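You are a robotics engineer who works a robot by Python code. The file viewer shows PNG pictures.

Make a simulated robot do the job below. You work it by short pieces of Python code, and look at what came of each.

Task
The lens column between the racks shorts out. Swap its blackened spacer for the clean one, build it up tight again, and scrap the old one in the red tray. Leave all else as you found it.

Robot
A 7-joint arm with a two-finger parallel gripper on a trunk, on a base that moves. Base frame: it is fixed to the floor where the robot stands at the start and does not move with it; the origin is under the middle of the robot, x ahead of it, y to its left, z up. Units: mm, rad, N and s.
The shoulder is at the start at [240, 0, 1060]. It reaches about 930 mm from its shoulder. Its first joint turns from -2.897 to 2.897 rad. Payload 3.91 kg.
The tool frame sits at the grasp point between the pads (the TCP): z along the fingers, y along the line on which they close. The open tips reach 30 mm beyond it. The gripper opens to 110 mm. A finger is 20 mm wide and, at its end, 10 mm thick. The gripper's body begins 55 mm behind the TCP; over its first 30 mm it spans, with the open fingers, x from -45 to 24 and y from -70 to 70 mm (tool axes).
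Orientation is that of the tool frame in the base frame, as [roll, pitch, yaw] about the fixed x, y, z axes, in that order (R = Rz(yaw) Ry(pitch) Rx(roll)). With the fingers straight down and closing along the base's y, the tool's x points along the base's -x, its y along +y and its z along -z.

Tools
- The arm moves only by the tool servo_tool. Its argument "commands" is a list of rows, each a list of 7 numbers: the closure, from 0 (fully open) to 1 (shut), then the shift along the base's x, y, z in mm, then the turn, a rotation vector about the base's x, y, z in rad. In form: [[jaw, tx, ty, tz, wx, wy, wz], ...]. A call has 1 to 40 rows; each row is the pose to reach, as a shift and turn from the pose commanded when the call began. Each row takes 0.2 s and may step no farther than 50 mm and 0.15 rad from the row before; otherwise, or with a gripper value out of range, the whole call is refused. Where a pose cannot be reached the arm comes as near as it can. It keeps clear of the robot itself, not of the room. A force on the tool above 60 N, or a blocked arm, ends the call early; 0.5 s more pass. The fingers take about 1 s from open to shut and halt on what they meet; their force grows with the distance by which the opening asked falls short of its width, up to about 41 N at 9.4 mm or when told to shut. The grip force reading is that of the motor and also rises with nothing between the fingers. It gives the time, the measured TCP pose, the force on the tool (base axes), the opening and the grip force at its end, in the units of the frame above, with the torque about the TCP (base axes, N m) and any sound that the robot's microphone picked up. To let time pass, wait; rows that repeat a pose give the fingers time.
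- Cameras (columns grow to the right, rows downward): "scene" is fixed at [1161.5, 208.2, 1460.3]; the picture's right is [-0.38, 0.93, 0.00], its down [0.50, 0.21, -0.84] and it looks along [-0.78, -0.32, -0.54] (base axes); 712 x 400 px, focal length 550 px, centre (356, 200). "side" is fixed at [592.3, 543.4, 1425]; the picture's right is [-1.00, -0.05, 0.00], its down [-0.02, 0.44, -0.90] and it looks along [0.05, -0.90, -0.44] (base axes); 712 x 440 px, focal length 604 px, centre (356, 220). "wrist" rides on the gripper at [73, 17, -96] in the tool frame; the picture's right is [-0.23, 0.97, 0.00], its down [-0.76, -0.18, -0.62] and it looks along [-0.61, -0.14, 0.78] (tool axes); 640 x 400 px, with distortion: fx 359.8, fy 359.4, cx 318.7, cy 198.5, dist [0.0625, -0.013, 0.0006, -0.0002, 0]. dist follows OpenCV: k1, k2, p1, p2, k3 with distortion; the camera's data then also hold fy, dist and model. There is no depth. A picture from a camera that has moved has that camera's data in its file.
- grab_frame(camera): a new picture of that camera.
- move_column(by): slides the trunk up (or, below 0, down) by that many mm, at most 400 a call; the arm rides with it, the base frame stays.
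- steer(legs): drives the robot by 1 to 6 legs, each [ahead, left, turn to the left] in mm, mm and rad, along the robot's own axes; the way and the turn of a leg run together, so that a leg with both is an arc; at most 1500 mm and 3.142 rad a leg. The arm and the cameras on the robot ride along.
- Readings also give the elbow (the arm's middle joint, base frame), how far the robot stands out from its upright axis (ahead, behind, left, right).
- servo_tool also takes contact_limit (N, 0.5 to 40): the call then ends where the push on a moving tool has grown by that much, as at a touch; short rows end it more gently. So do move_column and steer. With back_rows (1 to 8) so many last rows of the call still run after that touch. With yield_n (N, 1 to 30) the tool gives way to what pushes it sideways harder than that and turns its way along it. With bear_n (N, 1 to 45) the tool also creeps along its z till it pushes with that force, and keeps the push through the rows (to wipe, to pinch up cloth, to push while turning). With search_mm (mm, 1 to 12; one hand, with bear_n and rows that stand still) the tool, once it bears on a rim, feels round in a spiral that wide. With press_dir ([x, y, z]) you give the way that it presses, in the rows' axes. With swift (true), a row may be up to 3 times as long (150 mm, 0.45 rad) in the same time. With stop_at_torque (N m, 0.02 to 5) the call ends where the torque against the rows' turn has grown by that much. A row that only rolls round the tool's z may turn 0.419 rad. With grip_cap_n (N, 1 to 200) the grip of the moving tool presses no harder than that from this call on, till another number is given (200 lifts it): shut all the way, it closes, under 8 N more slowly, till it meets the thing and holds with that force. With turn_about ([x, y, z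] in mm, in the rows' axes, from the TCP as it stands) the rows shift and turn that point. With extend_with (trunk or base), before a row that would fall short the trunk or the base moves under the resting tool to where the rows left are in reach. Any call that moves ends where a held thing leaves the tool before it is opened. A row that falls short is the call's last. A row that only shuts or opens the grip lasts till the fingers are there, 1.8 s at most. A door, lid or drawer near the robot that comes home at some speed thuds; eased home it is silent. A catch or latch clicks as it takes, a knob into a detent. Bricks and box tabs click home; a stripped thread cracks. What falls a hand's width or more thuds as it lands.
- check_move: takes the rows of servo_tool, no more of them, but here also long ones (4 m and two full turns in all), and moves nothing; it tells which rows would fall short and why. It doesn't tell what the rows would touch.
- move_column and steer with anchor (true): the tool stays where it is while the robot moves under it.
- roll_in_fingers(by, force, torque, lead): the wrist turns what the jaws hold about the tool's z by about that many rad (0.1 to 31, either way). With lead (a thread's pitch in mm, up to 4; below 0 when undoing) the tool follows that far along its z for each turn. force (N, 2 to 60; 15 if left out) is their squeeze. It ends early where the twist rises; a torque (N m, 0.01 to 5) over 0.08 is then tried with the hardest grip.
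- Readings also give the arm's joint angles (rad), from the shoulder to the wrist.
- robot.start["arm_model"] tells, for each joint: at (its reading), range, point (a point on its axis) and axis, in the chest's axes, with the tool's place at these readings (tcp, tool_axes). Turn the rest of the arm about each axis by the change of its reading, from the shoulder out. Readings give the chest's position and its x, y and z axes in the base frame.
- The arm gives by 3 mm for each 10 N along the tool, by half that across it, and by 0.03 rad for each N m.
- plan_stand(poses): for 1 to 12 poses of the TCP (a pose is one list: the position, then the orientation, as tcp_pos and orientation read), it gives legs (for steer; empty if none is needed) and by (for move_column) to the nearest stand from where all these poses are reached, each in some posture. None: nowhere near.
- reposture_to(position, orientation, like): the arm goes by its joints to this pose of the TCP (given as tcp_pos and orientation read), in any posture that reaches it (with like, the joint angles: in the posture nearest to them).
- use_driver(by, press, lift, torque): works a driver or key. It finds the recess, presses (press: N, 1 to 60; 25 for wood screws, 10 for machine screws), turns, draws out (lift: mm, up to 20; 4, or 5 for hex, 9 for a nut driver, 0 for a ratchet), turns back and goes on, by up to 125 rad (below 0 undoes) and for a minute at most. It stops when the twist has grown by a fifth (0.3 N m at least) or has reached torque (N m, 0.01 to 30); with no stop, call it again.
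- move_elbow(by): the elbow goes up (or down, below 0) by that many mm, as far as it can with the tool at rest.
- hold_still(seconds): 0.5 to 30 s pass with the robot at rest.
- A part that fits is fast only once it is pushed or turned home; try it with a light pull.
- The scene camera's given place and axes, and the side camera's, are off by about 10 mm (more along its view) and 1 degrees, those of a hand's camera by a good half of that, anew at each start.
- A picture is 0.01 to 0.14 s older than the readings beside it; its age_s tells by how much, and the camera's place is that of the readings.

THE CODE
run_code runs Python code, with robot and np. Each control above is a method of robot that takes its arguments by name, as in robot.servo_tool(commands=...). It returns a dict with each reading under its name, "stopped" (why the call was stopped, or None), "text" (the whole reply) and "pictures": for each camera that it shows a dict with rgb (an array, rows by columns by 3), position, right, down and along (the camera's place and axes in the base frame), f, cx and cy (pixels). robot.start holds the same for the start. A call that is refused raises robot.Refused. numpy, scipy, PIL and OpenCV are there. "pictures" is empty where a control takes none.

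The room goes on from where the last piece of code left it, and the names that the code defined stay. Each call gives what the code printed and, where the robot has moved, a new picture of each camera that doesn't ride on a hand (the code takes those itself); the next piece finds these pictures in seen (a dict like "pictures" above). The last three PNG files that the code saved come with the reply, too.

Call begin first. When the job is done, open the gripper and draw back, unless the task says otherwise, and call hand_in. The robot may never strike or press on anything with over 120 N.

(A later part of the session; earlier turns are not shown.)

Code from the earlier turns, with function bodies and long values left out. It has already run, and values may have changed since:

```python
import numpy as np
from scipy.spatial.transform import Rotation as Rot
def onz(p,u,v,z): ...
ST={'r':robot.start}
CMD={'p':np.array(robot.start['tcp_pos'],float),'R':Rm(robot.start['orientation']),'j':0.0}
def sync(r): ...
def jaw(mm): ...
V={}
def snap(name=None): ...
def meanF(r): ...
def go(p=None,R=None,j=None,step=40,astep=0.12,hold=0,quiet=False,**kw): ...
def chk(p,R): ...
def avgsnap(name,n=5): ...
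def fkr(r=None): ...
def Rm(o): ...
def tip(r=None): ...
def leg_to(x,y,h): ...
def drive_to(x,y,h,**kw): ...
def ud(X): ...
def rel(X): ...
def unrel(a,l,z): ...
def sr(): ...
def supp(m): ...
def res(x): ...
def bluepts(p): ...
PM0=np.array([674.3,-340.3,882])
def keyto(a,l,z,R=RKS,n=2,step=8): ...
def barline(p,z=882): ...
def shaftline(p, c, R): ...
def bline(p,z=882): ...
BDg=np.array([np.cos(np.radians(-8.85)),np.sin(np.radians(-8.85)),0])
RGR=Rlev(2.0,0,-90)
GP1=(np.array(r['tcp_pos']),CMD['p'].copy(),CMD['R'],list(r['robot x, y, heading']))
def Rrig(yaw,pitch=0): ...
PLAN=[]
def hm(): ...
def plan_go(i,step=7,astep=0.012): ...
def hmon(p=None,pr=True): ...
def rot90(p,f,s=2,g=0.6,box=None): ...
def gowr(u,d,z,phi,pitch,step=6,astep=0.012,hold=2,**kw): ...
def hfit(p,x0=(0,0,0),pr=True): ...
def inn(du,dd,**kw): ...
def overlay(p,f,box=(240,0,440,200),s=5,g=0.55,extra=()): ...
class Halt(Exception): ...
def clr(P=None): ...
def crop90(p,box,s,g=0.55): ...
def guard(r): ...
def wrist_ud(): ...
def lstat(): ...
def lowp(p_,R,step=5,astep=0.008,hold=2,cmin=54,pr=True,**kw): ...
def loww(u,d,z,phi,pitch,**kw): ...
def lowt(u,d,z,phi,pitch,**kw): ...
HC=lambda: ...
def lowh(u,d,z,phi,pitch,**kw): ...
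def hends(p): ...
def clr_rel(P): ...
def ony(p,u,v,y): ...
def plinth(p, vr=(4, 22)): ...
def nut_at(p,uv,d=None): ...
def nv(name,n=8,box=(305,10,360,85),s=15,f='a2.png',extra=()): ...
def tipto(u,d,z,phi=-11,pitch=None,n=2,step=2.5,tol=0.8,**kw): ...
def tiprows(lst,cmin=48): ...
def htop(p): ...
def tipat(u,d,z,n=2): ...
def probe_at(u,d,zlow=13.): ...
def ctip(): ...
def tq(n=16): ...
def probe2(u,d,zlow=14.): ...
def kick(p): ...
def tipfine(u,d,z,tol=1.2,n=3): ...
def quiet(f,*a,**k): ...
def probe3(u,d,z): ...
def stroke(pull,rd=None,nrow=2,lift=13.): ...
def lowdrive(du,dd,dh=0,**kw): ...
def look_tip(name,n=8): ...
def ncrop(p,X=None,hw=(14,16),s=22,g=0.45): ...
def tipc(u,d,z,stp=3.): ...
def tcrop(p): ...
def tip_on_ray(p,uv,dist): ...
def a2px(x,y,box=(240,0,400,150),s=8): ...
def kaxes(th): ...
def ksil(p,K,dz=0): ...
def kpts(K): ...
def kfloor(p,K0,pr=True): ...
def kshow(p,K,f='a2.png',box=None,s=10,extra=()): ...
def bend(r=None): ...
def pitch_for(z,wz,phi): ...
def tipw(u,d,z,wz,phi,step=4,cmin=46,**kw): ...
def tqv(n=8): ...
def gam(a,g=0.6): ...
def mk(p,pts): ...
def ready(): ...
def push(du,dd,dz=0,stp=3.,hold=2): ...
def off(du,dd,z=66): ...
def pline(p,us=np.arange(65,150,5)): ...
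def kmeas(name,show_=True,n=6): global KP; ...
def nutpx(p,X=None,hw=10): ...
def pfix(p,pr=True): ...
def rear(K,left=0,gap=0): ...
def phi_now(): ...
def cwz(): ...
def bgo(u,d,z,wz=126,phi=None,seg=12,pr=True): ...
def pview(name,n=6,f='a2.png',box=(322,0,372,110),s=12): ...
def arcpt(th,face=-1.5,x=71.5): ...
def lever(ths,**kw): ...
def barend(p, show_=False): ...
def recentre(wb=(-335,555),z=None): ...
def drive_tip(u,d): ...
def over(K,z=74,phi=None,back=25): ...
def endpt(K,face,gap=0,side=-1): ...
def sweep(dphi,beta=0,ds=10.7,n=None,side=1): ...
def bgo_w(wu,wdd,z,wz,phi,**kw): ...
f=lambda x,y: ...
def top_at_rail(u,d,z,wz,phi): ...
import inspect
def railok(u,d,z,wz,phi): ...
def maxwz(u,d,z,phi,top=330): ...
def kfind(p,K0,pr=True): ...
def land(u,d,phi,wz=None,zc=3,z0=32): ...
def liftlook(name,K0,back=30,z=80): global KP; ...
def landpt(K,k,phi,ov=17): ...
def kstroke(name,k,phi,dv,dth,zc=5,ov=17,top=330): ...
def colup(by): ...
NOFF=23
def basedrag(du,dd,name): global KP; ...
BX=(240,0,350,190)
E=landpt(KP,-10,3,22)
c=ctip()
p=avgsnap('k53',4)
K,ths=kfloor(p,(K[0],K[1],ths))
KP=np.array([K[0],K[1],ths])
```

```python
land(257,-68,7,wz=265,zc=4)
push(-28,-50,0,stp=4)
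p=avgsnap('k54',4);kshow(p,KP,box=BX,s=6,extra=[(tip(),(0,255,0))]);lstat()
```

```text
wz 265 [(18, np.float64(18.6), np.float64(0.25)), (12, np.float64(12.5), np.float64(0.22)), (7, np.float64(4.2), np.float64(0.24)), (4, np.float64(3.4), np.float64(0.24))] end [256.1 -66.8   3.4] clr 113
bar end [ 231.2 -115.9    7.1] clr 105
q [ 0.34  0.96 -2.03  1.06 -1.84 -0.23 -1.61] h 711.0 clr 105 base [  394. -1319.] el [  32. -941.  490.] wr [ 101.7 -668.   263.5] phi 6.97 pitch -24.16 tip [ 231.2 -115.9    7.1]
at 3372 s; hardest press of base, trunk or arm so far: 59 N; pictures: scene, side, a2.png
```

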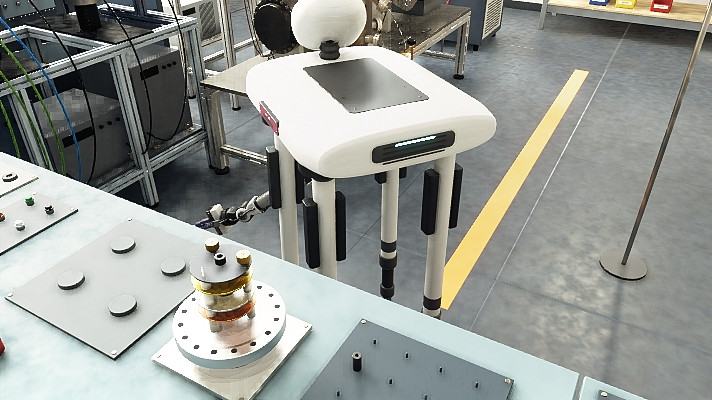

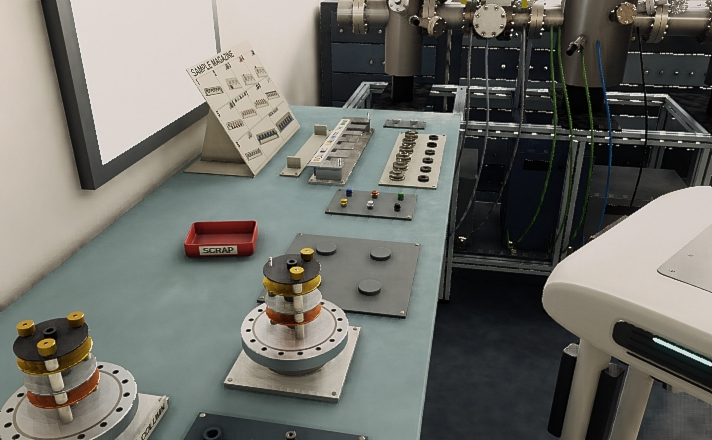

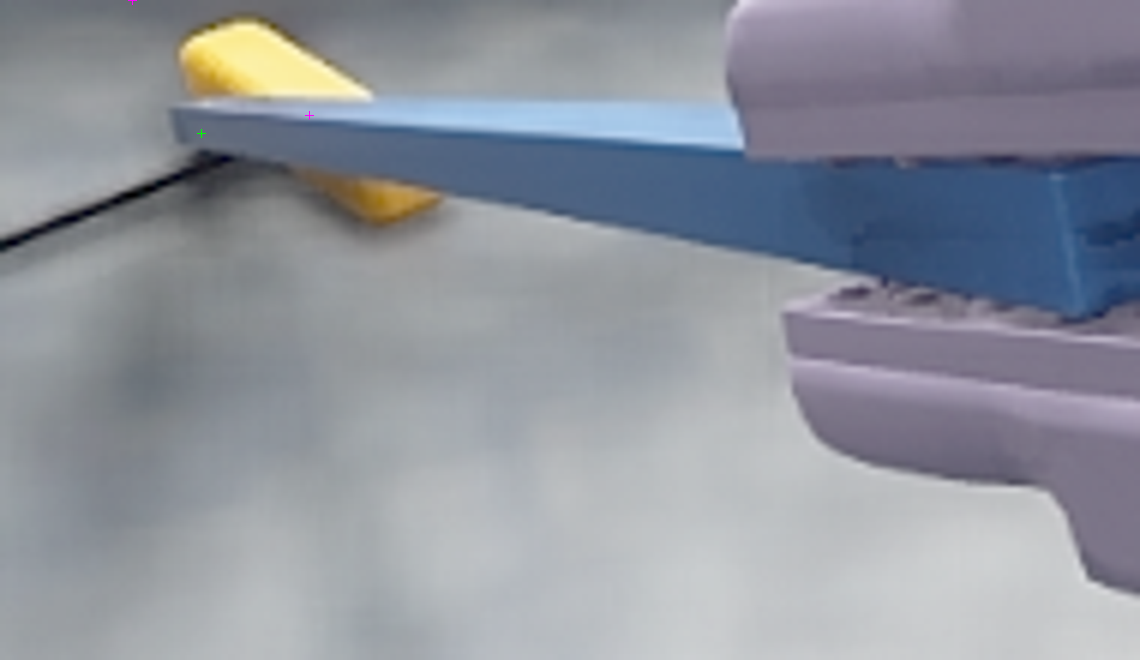

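```python
KP=np.array([203,-120,-245.])
basedrag(-40,-90,'k55')
c=ctip();quiet(tipc,c[0]+3,c[1]+2,32);bgo(c[0]+25,c[1]+10,85,cwz(),phi_now()+2,seg=25,pr=False)
p=avgsnap('k56',4);K,ths=kfloor(p,KP);K,ths=kfloor(p,(K[0],K[1],ths));KP=np.array([K[0],K[1],ths]);kshow(p,KP,box=(240,0,400,190),s=6,extra=[(tip(),(0,255,0))]);lstat()
```

```text
after drive clr 106
q [ 0.35  0.95 -2.02  1.07 -1.84 -0.22 -1.64] h 711.5 clr 104 base [  354. -1409.] el [  -12. -1036.   489.] wr [  59.  -760.7  264.2] phi 6.64 pitch -24.05 tip [ 185.4 -207.5    8.7]
[-0.21   0.095 -0.082] [ 157.2 -211.6 -245. ]
key handle [ 163.8 -207.  -246.9] res 0.27 grow -0.30 shaft angle -243.6 (contrast 36.8)
key handle [ 163.8 -207.  -246.9] res 0.27 grow -0.30 shaft angle -243.6 (contrast 36.8)
q [ 0.41  0.96 -2.06  1.14 -1.9  -0.35 -1.64] h 711.5 clr 105 base [  354. -1409.] el [  -23. -1047.   491.] wr [  58.3 -775.2  265.6] phi 8.77 pitch -16.55 tip [ 209.5 -198.7   86.2]
at 3384 s; hardest press of base, trunk or arm so far: 59 N; pictures: scene, side, a1.png, a2.png
```

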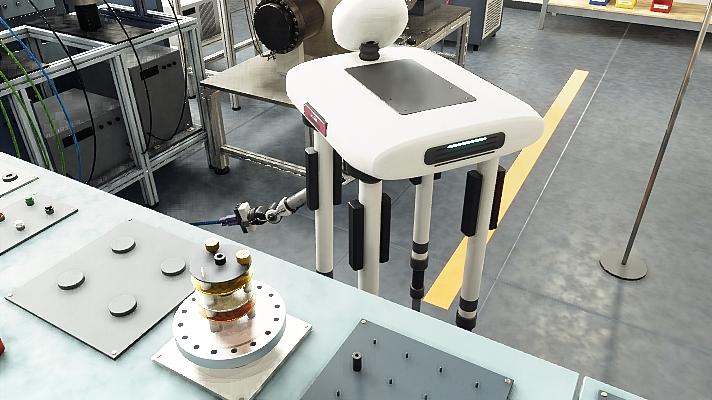

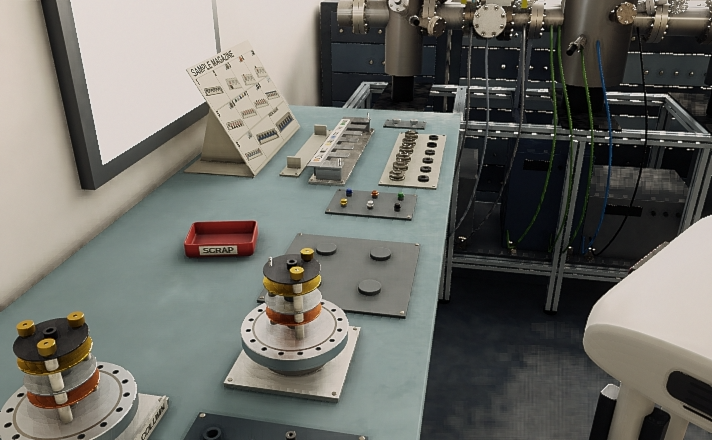

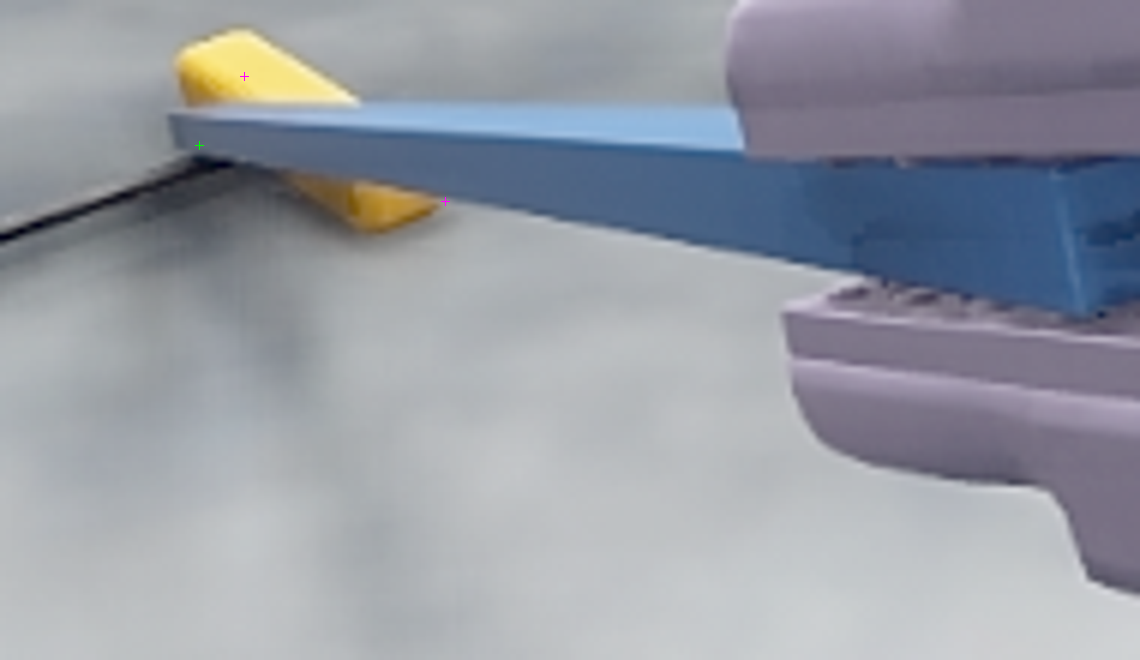

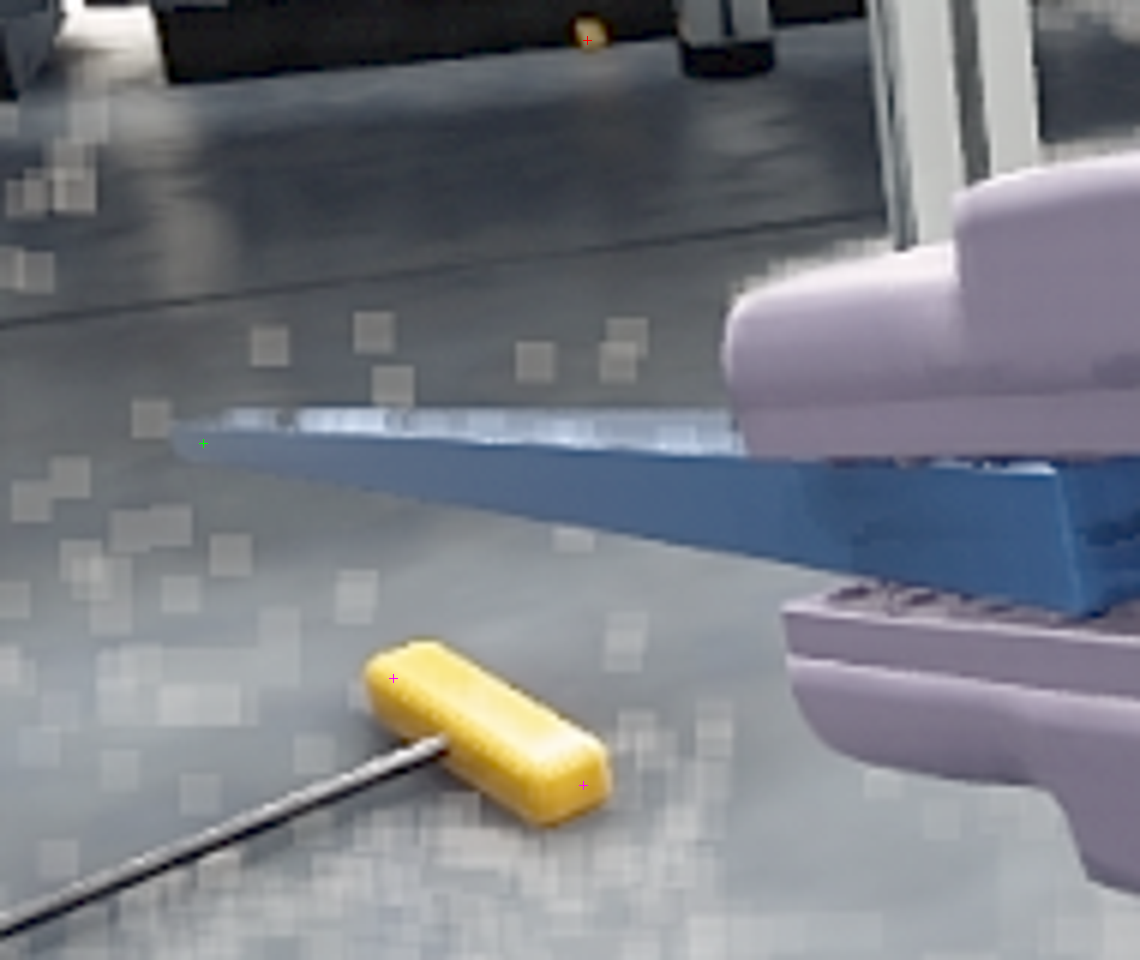

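```python
KFLOOR=KP.copy();print(KFLOOR)
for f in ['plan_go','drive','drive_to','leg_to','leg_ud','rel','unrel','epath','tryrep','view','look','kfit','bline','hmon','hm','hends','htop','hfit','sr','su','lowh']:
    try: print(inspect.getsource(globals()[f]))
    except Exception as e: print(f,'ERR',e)
for i,x in enumerate(PLAN): print(i,x)
print(GP1,RGR.as_euler('xyz'),BDg,PM0)
```

```text
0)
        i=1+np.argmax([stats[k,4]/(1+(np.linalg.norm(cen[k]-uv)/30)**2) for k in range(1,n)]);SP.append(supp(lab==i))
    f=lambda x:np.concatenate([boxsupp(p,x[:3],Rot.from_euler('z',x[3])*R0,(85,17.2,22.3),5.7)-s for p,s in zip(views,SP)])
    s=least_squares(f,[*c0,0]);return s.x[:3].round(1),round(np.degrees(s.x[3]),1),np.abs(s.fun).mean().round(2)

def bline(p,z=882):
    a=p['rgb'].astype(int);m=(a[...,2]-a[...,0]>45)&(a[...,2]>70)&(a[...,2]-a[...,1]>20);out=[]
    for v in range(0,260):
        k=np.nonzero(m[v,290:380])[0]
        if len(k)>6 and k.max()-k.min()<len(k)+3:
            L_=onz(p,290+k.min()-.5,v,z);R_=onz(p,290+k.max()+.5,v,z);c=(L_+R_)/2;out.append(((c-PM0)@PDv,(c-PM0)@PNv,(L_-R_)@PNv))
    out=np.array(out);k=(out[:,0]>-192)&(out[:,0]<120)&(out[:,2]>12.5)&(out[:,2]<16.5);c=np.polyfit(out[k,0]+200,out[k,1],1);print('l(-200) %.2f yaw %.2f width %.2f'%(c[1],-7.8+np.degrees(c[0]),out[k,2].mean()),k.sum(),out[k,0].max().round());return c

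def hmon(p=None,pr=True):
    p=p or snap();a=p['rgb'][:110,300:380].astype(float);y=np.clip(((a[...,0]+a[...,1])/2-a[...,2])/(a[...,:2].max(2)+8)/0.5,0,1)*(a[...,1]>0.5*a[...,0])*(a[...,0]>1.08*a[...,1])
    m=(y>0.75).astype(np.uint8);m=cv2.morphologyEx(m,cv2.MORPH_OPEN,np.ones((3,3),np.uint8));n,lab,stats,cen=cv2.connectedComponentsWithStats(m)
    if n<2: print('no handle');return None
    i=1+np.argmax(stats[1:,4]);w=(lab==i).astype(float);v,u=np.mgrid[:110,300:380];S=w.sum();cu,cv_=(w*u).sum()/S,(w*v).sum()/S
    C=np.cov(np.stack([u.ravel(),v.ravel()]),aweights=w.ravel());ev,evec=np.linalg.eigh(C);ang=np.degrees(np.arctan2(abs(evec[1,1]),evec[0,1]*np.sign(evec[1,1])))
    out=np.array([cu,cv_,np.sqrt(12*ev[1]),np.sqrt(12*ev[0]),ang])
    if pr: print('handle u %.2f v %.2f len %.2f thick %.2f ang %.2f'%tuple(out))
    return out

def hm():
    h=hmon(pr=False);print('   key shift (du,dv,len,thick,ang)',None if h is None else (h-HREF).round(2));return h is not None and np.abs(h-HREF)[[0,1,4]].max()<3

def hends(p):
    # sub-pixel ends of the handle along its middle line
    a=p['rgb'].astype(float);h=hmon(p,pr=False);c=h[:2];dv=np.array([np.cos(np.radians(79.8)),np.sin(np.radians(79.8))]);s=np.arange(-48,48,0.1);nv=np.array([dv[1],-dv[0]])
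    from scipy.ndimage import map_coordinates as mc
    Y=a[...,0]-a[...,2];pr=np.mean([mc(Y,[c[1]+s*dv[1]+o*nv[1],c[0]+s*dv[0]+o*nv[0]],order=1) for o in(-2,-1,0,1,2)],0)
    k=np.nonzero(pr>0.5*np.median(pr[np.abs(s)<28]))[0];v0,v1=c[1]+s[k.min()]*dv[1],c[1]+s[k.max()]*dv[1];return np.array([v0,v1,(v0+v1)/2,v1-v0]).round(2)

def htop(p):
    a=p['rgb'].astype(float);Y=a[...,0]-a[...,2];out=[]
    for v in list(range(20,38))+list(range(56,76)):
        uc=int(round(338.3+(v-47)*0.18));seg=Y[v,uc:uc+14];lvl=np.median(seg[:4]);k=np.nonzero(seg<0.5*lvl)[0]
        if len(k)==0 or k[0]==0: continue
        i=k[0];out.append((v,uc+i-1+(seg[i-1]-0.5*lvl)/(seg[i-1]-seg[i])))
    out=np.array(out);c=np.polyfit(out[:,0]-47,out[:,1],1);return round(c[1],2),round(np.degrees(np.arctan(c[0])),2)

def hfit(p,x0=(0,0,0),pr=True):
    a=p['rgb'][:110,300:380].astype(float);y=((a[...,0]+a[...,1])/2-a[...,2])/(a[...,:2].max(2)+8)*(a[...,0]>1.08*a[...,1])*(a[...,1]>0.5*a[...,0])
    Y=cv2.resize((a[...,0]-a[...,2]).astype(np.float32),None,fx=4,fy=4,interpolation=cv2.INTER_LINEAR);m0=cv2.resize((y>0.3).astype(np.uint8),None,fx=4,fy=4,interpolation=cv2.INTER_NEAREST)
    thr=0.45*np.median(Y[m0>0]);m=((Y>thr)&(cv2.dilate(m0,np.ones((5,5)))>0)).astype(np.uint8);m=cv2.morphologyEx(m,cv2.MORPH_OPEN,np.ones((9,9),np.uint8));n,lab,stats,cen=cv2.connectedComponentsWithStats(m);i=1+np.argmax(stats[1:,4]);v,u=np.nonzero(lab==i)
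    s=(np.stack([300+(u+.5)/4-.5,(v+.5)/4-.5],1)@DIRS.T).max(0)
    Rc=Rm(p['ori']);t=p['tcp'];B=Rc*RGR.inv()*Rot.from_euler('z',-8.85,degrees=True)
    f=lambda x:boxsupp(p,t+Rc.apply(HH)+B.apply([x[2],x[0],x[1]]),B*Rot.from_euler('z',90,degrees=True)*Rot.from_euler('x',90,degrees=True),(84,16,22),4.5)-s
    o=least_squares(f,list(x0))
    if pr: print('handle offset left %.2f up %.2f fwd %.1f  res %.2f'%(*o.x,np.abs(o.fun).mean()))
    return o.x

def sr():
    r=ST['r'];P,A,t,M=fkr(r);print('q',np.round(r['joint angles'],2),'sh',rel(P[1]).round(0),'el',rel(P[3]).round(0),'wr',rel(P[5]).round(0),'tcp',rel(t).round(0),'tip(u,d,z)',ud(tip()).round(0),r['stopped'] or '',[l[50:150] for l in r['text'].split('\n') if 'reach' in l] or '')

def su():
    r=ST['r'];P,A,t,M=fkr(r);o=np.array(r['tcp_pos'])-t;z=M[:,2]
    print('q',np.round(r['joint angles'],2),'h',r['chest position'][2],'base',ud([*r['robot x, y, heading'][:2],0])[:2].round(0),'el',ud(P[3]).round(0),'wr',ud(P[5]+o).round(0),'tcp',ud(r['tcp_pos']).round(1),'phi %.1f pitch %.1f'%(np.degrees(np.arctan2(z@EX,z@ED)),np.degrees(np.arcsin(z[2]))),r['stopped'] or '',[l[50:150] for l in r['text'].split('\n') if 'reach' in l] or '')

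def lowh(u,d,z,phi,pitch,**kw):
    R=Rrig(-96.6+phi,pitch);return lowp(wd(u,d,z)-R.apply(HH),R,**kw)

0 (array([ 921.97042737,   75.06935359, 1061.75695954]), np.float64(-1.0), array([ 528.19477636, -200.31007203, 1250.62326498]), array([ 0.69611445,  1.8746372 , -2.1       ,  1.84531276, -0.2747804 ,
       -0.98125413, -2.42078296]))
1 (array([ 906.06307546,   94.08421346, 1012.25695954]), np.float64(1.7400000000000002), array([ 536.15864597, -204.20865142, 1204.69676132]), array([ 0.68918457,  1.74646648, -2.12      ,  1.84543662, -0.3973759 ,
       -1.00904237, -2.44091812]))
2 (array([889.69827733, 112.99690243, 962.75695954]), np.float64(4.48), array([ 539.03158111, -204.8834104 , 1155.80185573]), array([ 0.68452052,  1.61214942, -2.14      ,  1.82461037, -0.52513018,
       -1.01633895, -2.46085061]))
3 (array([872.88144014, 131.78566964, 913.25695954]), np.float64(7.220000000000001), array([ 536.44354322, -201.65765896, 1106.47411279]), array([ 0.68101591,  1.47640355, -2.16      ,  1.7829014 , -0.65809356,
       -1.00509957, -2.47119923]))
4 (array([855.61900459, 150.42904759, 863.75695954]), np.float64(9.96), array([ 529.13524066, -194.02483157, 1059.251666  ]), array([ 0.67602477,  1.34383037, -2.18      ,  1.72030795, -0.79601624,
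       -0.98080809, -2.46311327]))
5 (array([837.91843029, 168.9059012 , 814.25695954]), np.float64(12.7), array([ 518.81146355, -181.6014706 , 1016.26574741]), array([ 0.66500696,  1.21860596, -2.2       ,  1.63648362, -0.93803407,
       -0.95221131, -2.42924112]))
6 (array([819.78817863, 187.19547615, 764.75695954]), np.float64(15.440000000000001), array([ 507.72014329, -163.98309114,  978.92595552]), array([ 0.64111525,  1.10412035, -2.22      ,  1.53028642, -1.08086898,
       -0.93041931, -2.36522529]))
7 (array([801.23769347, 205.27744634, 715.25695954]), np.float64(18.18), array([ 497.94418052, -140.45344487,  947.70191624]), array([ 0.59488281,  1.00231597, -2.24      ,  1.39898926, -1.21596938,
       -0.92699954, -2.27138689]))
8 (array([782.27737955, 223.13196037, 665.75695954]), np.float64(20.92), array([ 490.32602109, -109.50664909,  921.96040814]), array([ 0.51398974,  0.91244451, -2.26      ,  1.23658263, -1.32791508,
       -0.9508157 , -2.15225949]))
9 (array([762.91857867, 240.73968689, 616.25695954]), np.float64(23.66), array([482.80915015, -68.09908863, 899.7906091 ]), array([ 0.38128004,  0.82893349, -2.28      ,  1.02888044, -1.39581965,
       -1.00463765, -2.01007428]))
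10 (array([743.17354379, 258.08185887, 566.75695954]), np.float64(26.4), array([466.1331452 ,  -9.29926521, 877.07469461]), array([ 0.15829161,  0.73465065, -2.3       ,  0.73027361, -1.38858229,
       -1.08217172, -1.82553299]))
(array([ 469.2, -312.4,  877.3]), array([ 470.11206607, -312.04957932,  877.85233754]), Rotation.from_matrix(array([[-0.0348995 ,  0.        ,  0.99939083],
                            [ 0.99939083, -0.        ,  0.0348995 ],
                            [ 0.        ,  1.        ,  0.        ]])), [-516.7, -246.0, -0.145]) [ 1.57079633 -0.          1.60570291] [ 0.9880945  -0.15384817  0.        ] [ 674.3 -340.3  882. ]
at 3384 s; hardest press of base, trunk or arm so far: 59 N; pictures: none, as the robot has not moved
```

```python
def simleg(l,pts,n=8):
    bx,by,bh=ST['r']['robot x, y, heading'];out=[];R_=[rel(X) for X in pts]
    for k in range(n+1):
        s=k/n;dh=l[2]*s;kk=1 if abs(dh)<1e-4 else np.sin(dh/2)/(dh/2);m=bh+dh/2
        x=bx+kk*s*(l[0]*np.cos(m)-l[1]*np.sin(m));y=by+kk*s*(l[0]*np.sin(m)+l[1]*np.cos(m));h=bh+dh
        W=[np.array([x+a*np.cos(h)-b*np.sin(h),y+a*np.sin(h)+b*np.cos(h),z]) for a,b,z in R_]
        print('base',np.round([x,y,np.degrees(h)]),*[' w%s ud%s'%(w.round(0),ud(w)[:2].round(0)) for w in W])
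sr();print(ST['r']['robot x, y, heading'])
r=robot.move_column(by=220);guard(r);sync(r);r=robot.move_column(by=220);guard(r);sync(r);sr()
simleg(leg_to(-430,200,-85),[tip(),ST['r']['elbow']])
```

```text
q [ 0.41  0.96 -2.06  1.14 -1.9  -0.35 -1.64] sh [241.   3. 711.] el [516. -80. 491.] wr [683. 149. 266.] tcp [790. 315. 209.] tip(u,d,z) [ 210. -199.   86.]  
[28.3, -128.8, -2.337]
q [ 0.41  0.96 -2.05  1.15 -1.89 -0.34 -1.64] sh [ 241.    3. 1149.] el [516. -81. 929.] wr [683. 149. 706.] tcp [790. 315. 648.] tip(u,d,z) [ 210. -198.  525.]  
base [  28. -129. -134.]  w[ -253. -1315.   525.] ud[ 210. -198.]  w[-388. -443.  930.] ud[  -23. -1049.]
base [ -11.  -68. -128.]  w[ -165. -1277.   525.] ud[ 294. -246.]  w[-391. -424.  930.] ud[  -29. -1067.]
base [ -57.  -11. -122.]  w[  -81. -1230.   525.] ud[ 372. -302.]  w[-397. -406.  930.] ud[  -37. -1085.]
base [-109.   40. -116.]  w[   -3. -1175.   525.] ud[ 443. -367.]  w[-405. -389.  930.] ud[  -46. -1101.]
base [-165.   85. -109.]  w[   69. -1111.   525.] ud[ 507. -438.]  w[-414. -373.  930.] ud[  -58. -1116.]
base [-226.  124. -103.]  w[  134. -1040.   525.] ud[ 564. -516.]  w[-425. -358.  930.] ud[  -70. -1130.]
base [-291.  157.  -97.]  w[ 191. -963.  525.] ud[ 611. -599.]  w[-438. -344.  930.] ud[  -84. -1142.]
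base [-360.  182.  -91.]  w[ 240. -880.  525.] ud[ 650. -687.]  w[-452. -331.  930.] ud[ -100. -1153.]
base [-430.  200.  -85.]  w[ 279. -792.  525.] ud[ 679. -779.]  w[-467. -320.  930.] ud[ -116. -1162.]
at 3391 s; hardest press of base, trunk or arm so far: 59 N; pictures: scene, side
```

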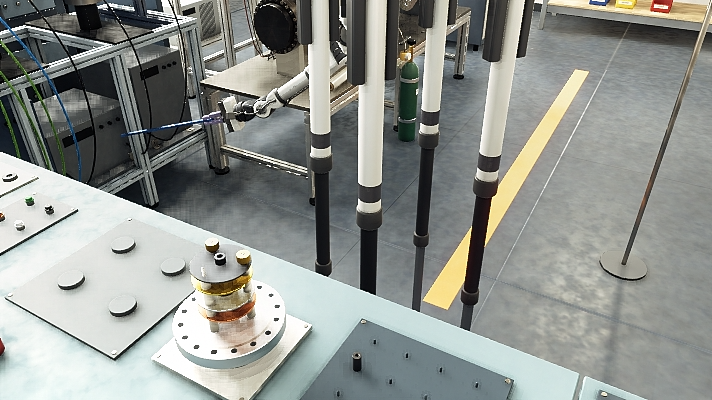

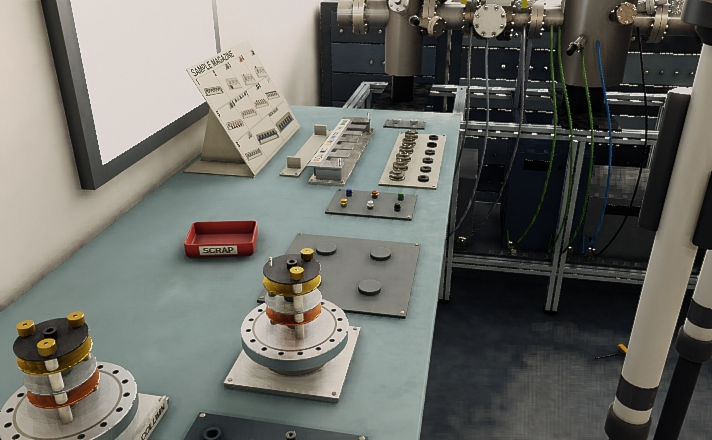

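```python
def plan_go2(i,step=12,astep=0.025,mon=False):
    p_,yw,el,q=PLAN[i];r=ST['r'];hd=np.degrees(r['robot x, y, heading'][2]);dzc=r['chest position'][2]-1160
    tgt=unrel(p_[0],p_[1],p_[2]+dzc);R=Rrig(hd+yw,0.5)
    if not chk(tgt,R): raise Halt('reach')
    r=go(tgt,R,step=step,astep=astep,hold=1,quiet=True);guard(r)
    d=el[2]+dzc-fkr()[0][3][2]
    if abs(d)>12: r=robot.move_elbow(by=float(d));ST['r']=r;guard(r)
    print(i,'elbow corr %.0f'%d,end=' ');sr()
    if mon and not hm(): raise Halt('key moved')
r=drive_to(-430,200,-85);guard(r)
for i in range(9,-1,-1): plan_go2(i)
```

```text
base [-434.7, 194.7, -1.475] tcp [-47.4, -560.3, 648.5] elbow [-467.1, -323.6, 929.3] stop None
  tip [ 280. -791.  527.] 7.9
9 elbow corr 46 q [ 0.41  0.81 -2.26  1.03 -1.44 -0.98 -2.01] sh [ 241.    0. 1148.] el [478. -72. 884.] wr [595. 123. 602.] tcp [763. 239. 605.] tip(u,d,z) [ 515. -656.  606.]  
8 elbow corr 1 q [ 0.53  0.91 -2.26  1.24 -1.34 -0.94 -2.15] sh [ 241.    0. 1148.] el [ 489. -112.  909.] wr [609. 114. 653.] tcp [783. 222. 655.] tip(u,d,z) [ 487. -621.  655.]  
7 elbow corr 4 q [ 0.62  0.99 -2.22  1.4  -1.24 -0.9  -2.28] sh [ 241.    0. 1148.] el [ 494. -143.  932.] wr [623. 105. 702.] tcp [802. 205. 703.] tip(u,d,z) [ 458. -586.  703.]  
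6 elbow corr 11 q [ 0.68  1.06 -2.18  1.53 -1.12 -0.88 -2.39] sh [ 241.    0. 1148.] el [ 497. -169.  956.] wr [637.  95. 752.] tcp [820. 187. 753.] tip(u,d,z) [ 427. -555.  751.]  
5 elbow corr 24 q [ 0.67  1.22 -2.2   1.63 -0.94 -0.95 -2.42] sh [ 241.    0. 1149.] el [ 519. -181. 1005.] wr [651.  86. 800.] tcp [839. 168. 801.] tip(u,d,z) [ 393. -522.  801.]  
4 elbow corr 13 q [ 0.68  1.35 -2.18  1.72 -0.8  -0.98 -2.45] sh [ 241.   -0. 1148.] el [ 529. -194. 1048.] wr [665.  77. 851.] tcp [856. 151. 853.] tip(u,d,z) [ 363. -492.  856.]  
3 elbow corr 14 q [ 0.69  1.47 -2.16  1.78 -0.67 -1.   -2.46] sh [ 242.   -0. 1152.] el [ 537. -202. 1096.] wr [679.  67. 900.] tcp [874. 131. 901.] tip(u,d,z) [ 328. -464.  902.]  
2 elbow corr 13 q [ 0.69  1.67 -2.14  1.85 -0.48 -1.02 -2.44] sh [ 241.    0. 1133.] el [ 539. -203. 1150.] wr [693.  59. 954.] tcp [891. 113. 956.] tip(u,d,z) [ 295. -435.  958.]  
1 elbow corr 7 q [ 0.71  1.73 -2.1   1.84 -0.41 -1.   -2.46] sh [ 241.    0. 1133.] el [ 534. -207. 1171.] wr [705.  49. 982.] tcp [905.  95. 983.] tip(u,d,z) [ 262. -413.  986.]  
0 elbow corr 18 q [ 0.71  1.87 -2.09  1.84 -0.28 -0.98 -2.43] sh [ 240.    1. 1133.] el [ 527. -201. 1221.] wr [ 719.   41. 1032.] tcp [ 921.   75. 1034.] tip(u,d,z) [ 224. -385. 1034.]
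at 3417 s; hardest press of base, trunk or arm so far: 59 N; pictures: scene, side
```

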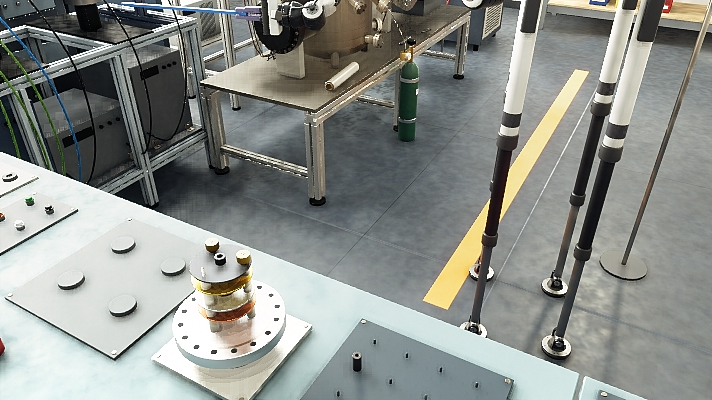

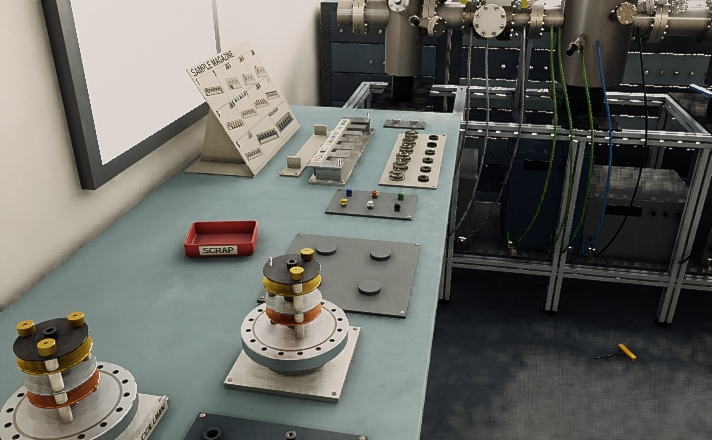

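```python
r=robot.move_column(by=20);guard(r);sync(r)
simleg(leg_to(-552,-129,-17),[tip(),ST['r']['tcp_pos']],n=6)
```

```text
base [-434.  195.  -85.]  w[ -217. -1131.  1055.] ud[ 225. -385.]  w[-272. -716. 1054.] ud[ 123. -791.]
base [-480.  154.  -73.]  w[   -8. -1104.  1055.] ud[ 430. -436.]  w[-143. -707. 1054.] ud[ 250. -815.]
base [-516.  105.  -62.]  w[  192. -1036.  1055.] ud[ 620. -527.]  w[ -18. -674. 1054.] ud[ 371. -862.]
base [-542.   51.  -51.]  w[ 375. -931. 1055.] ud[ 790. -652.]  w[  98. -616. 1054.] ud[ 479. -933.]
base [-557.   -8.  -40.]  w[ 534. -792. 1055.] ud[ 932. -808.]  w[ 201. -537. 1054.] ud[  572. -1023.]
base [-561.  -69.  -28.]  w[ 662. -625. 1055.] ud[1040. -989.]  w[ 287. -440. 1054.] ud[  646. -1130.]
base [-552. -129.  -17.]  w[ 756. -436. 1055.] ud[ 1112. -1188.]  w[ 351. -328. 1054.] ud[  697. -1249.]
at 3418 s; hardest press of base, trunk or arm so far: 59 N; pictures: scene, side
```

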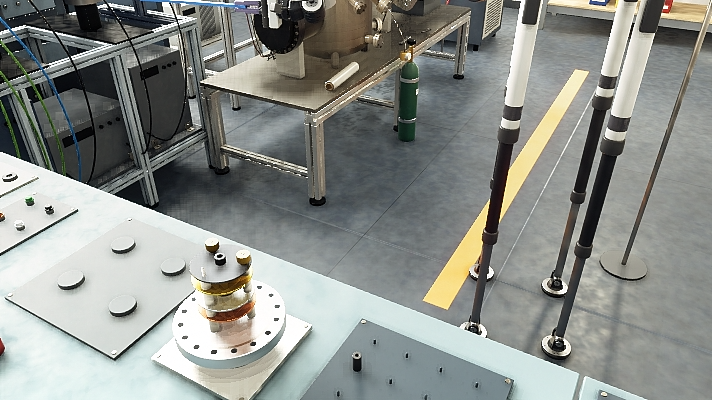

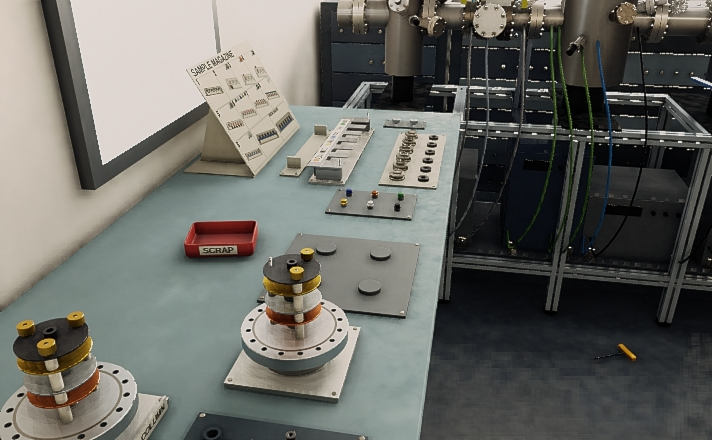

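```python
r=drive_to(-552,-129,-17);guard(r)
r=drive_to(-517,-246,-8.3);guard(r)
sr();print(r['tcp_pos'],r['chest position'])
p=snap('b1');rot90(p,'a1.png')
```

```text
base [-549.3, -132.6, -0.298] tcp [350.2, -335.9, 1054.1] elbow [-107.6, -478.1, 1242.4] stop None
  tip [ 753. -449. 1055.] 7.9
base [-515.8, -239.8, -0.155] tcp [402.6, -311.4, 1053.7] elbow [-30.3, -521.6, 1240.2] stop None
  tip [ 818. -361. 1055.] 7.9
q [ 0.7   1.87 -2.1   1.84 -0.28 -0.98 -2.43] sh [ 237.   -2. 1152.] el [ 524. -204. 1241.] wr [ 716.   37. 1052.] tcp [ 918.   72. 1054.] tip(u,d,z) [ 1165. -1269.  1055.]  
[402.6, -311.4, 1053.7] [-380.6, -263.6, 1152.4]
at 3423 s; hardest press of base, trunk or arm so far: 59 N; pictures: scene, side, a1.png
```

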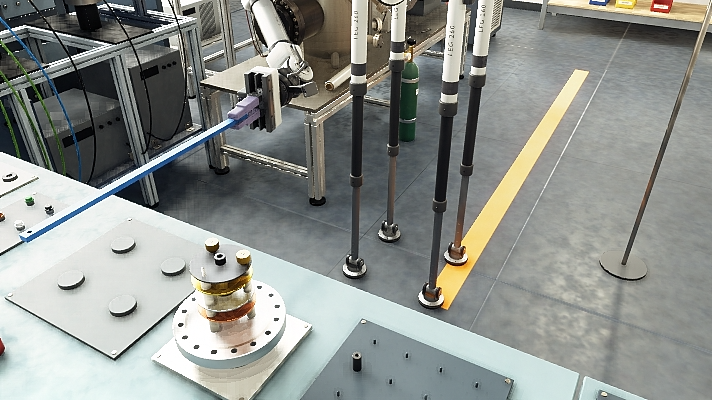

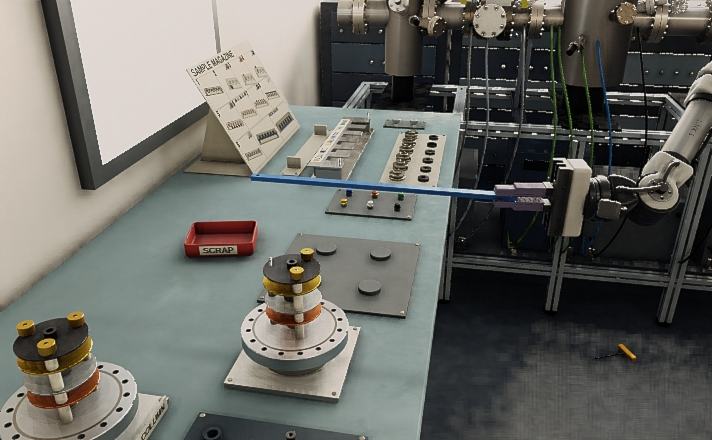

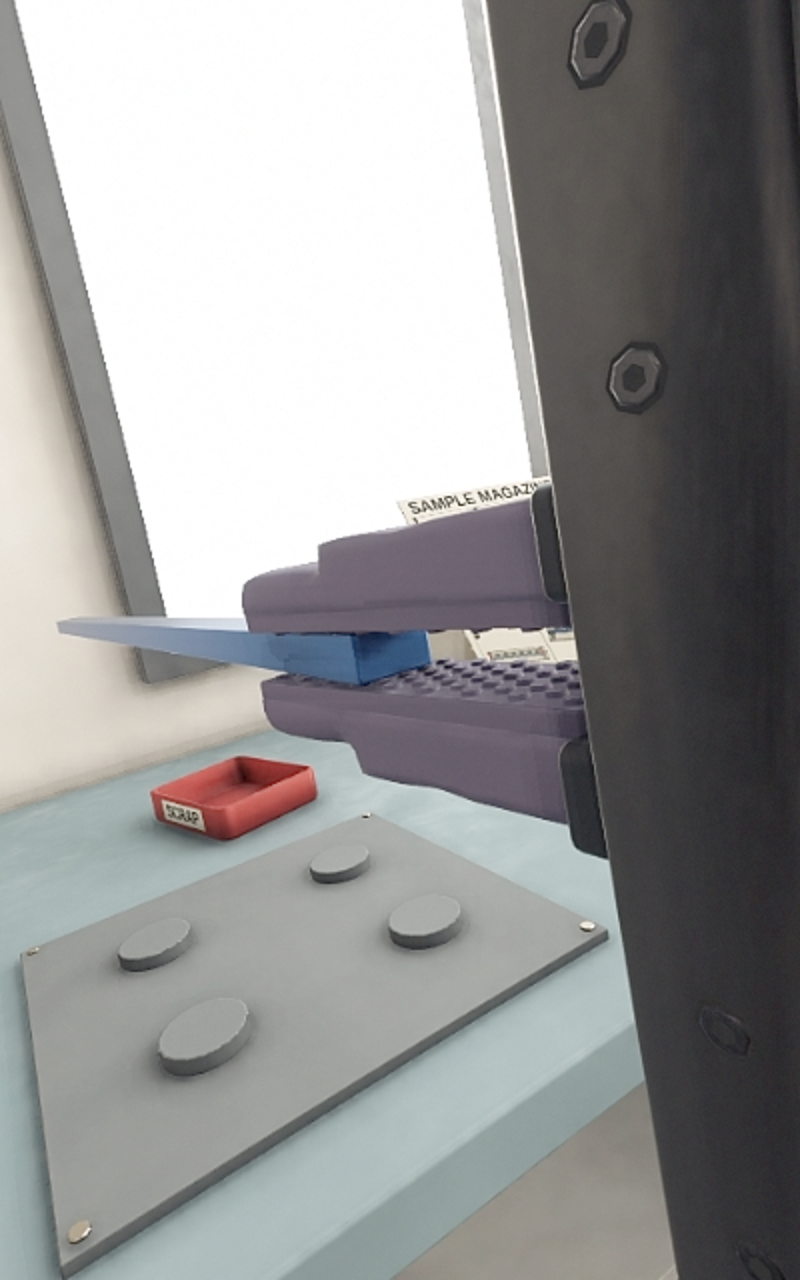

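```python
FB=(0,0,640,400)
for xy in[(204,1030),(153,938)]: print(onz(p,*a2px(*xy,FB,2),874))
RPUT=Rot.from_euler('z',-np.arctan(NOFF/418))*RGR
tg=np.array([469.2,-312.0,1054.])
if chk(tg,RPUT): r=go(tg,RPUT,step=12,astep=0.02,hold=2,quiet=True);guard(r)
sr();print(tip())
r=robot.move_column(by=-145,contact_limit=8);guard(r);sync(r);CMD['R']=RPUT
r=go([469.2,-312.0,903],RPUT,step=4,astep=0.01,hold=2,quiet=True);guard(r);sr();print(r['tcp_pos'],tip())
p=snap('b2');rot90(p,'a1.png')
```

```text
[ 617.5 -329.3  874. ]
[ 724.7 -343.6  874. ]
q [ 0.58  1.82 -2.1   1.59 -0.22 -0.88 -2.44] sh [ 237.   -3. 1154.] el [ 551. -169. 1224.] wr [ 781.   53. 1055.] tcp [ 984.   79. 1056.] tip(u,d,z) [ 1230. -1258.  1051.]  
[ 881.71213144 -379.68238746 1050.93572207]
q [ 0.57  1.8  -2.11  1.58 -0.23 -0.88 -2.44] sh [ 236.   -3. 1008.] el [ 552. -168. 1072.] wr [779.  55. 900.] tcp [983.  81. 901.] tip(u,d,z) [ 1232. -1258.   899.]  
[469.8, -313.0, 901.5] [ 883.01213144 -380.18238746  899.43572207]
at 3435 s; hardest press of base, trunk or arm so far: 59 N; pictures: scene, side, a1.png
```

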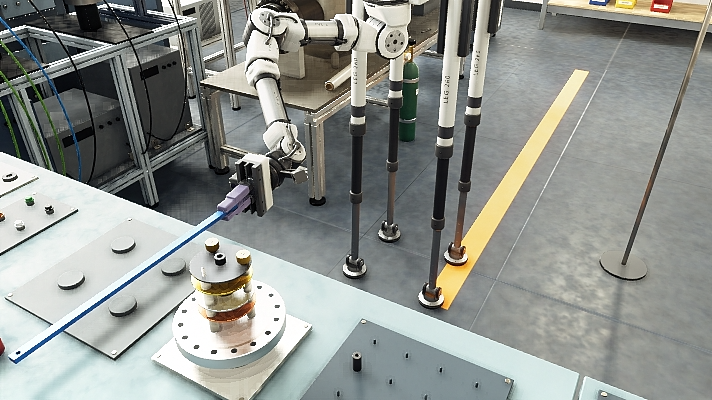

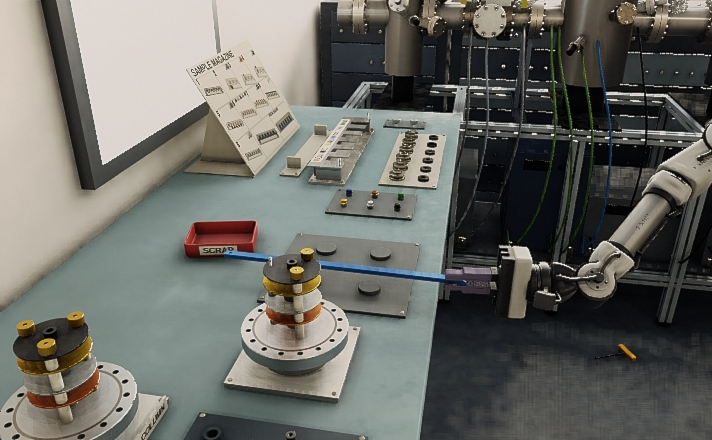

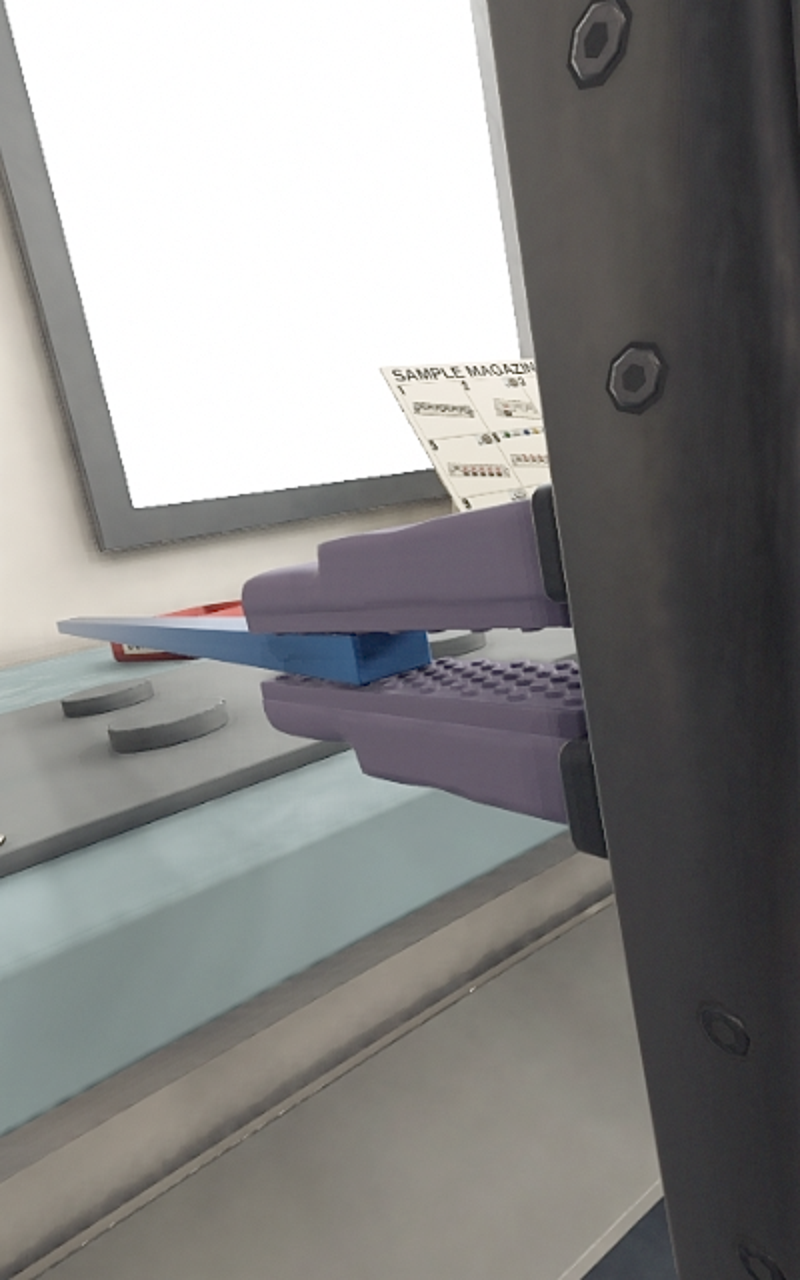

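```python
for z in (890,884,881,879.5,878.5):
    r=go([469.6,-308.5,z],RPUT,step=2,astep=0.01,hold=2,quiet=True);guard(r);t=tqv(3);print(z,ST['r']['tcp_pos'],tip().round(1),t,meanF(ST['r']))
    if t[0]<0.08: break
p=snap('b3');rot90(p,'a1.png',s=4,box=(200,0,400,300))
```

```text
890 [468.2, -308.6, 888.6] [ 881.5 -375.4  886.5] [ 0.244 -0.003 -0.086] [ 0.21  0.08 -1.4 ]
884 [467.8, -308.4, 883.1] [ 881.1 -375.2  881. ] [ 0.244 -0.02  -0.691] [-0.24  0.17 -0.91]
881 [467.9, -307.7, 878.8] [ 881.2 -374.5  876.7] [ 0.249 -0.01  -0.142] [-0.06  0.2  -1.06]
879.5 [468.7, -310.6, 879.3] [ 882.  -377.4  877.2] [ 0.239 -0.007 -0.24 ] [-0.12 -0.14 -1.28]
878.5 [469.1, -308.8, 878.1] [ 882.5 -374.7  876.9] [ 0.206  0.01  -0.139] [ 0.17 -0.28 -0.71]
at 3448 s; hardest press of base, trunk or arm so far: 59 N; pictures: scene, side, a1.png
```

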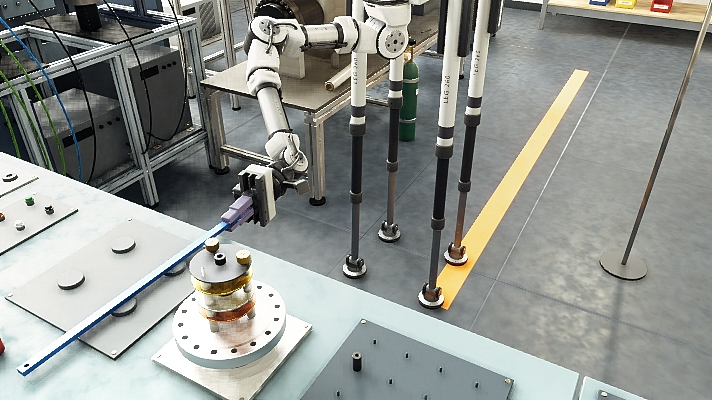

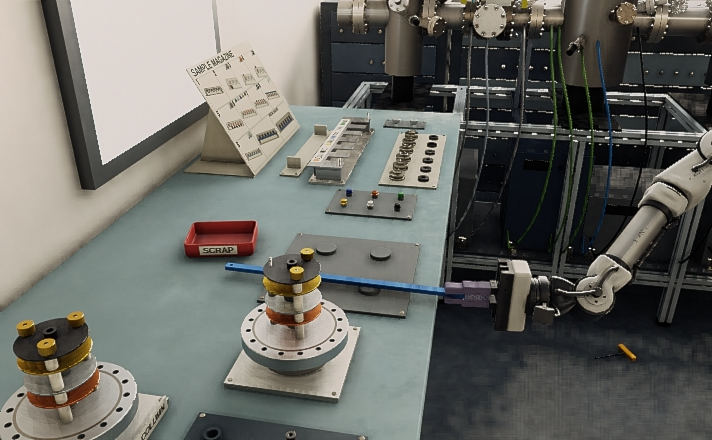

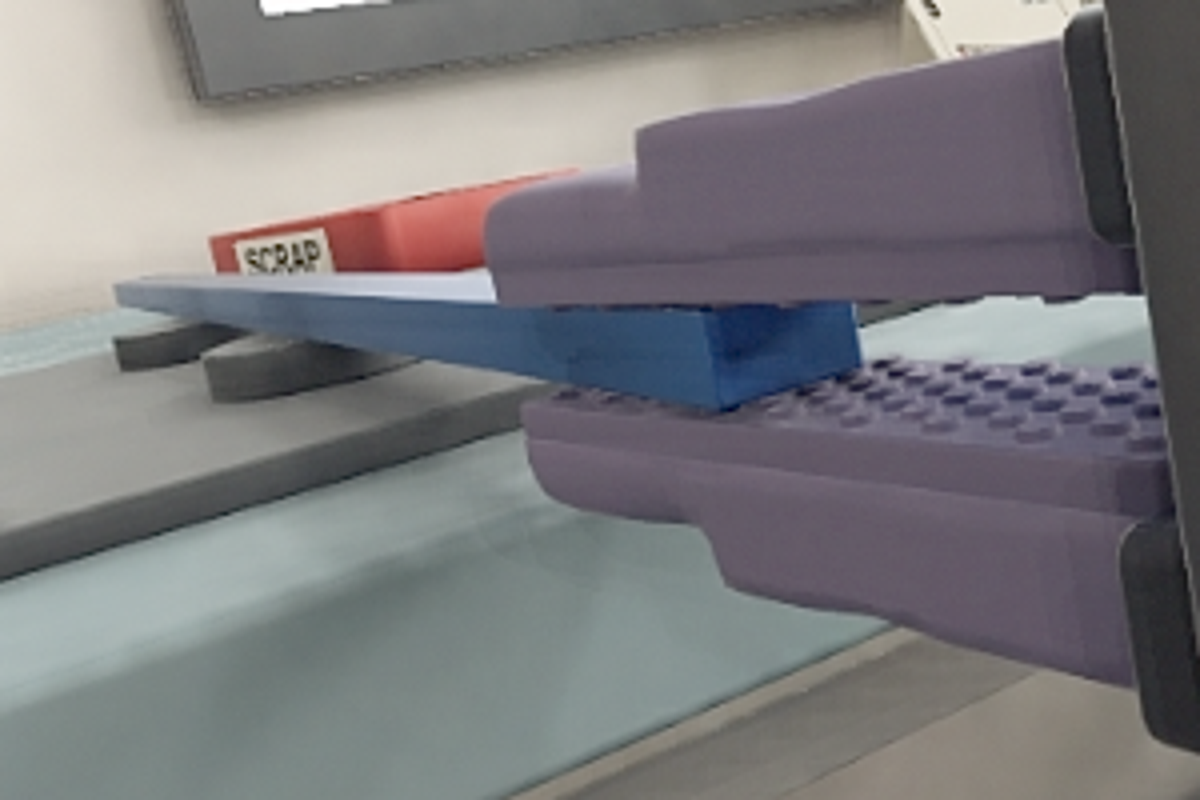

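```python
r=go([469.6,-308.5,877.3],RPUT,step=2,astep=0.01,hold=2,quiet=True);guard(r);print(r['tcp_pos'],tqv(3))
GP2=(np.array(ST['r']['tcp_pos']),Rm(ST['r']['orientation']),ST['r']['robot x, y, heading'],ST['r']['chest position'][2],ST['r']['joint angles'])
r=go(j=jaw(24),hold=6,quiet=True);guard(r);print(r['opening'],meanF(r))
r=go(CMD['p']-55*BDg,step=5,hold=2,quiet=True);guard(r);print(r['tcp_pos'],meanF(r))
p=snap('b4');rot90(p,'a1.png',s=4,box=(200,0,400,300))
```

```text
[469.1, -308.8, 877.6] [0.12  0.003 0.198]
23.9 [0.   0.15 0.06]
[414.3, -300.6, 876.9] [ 0.02 -0.05 -0.28]
at 3455 s; hardest press of base, trunk or arm so far: 59 N; pictures: scene, side, a1.png
```

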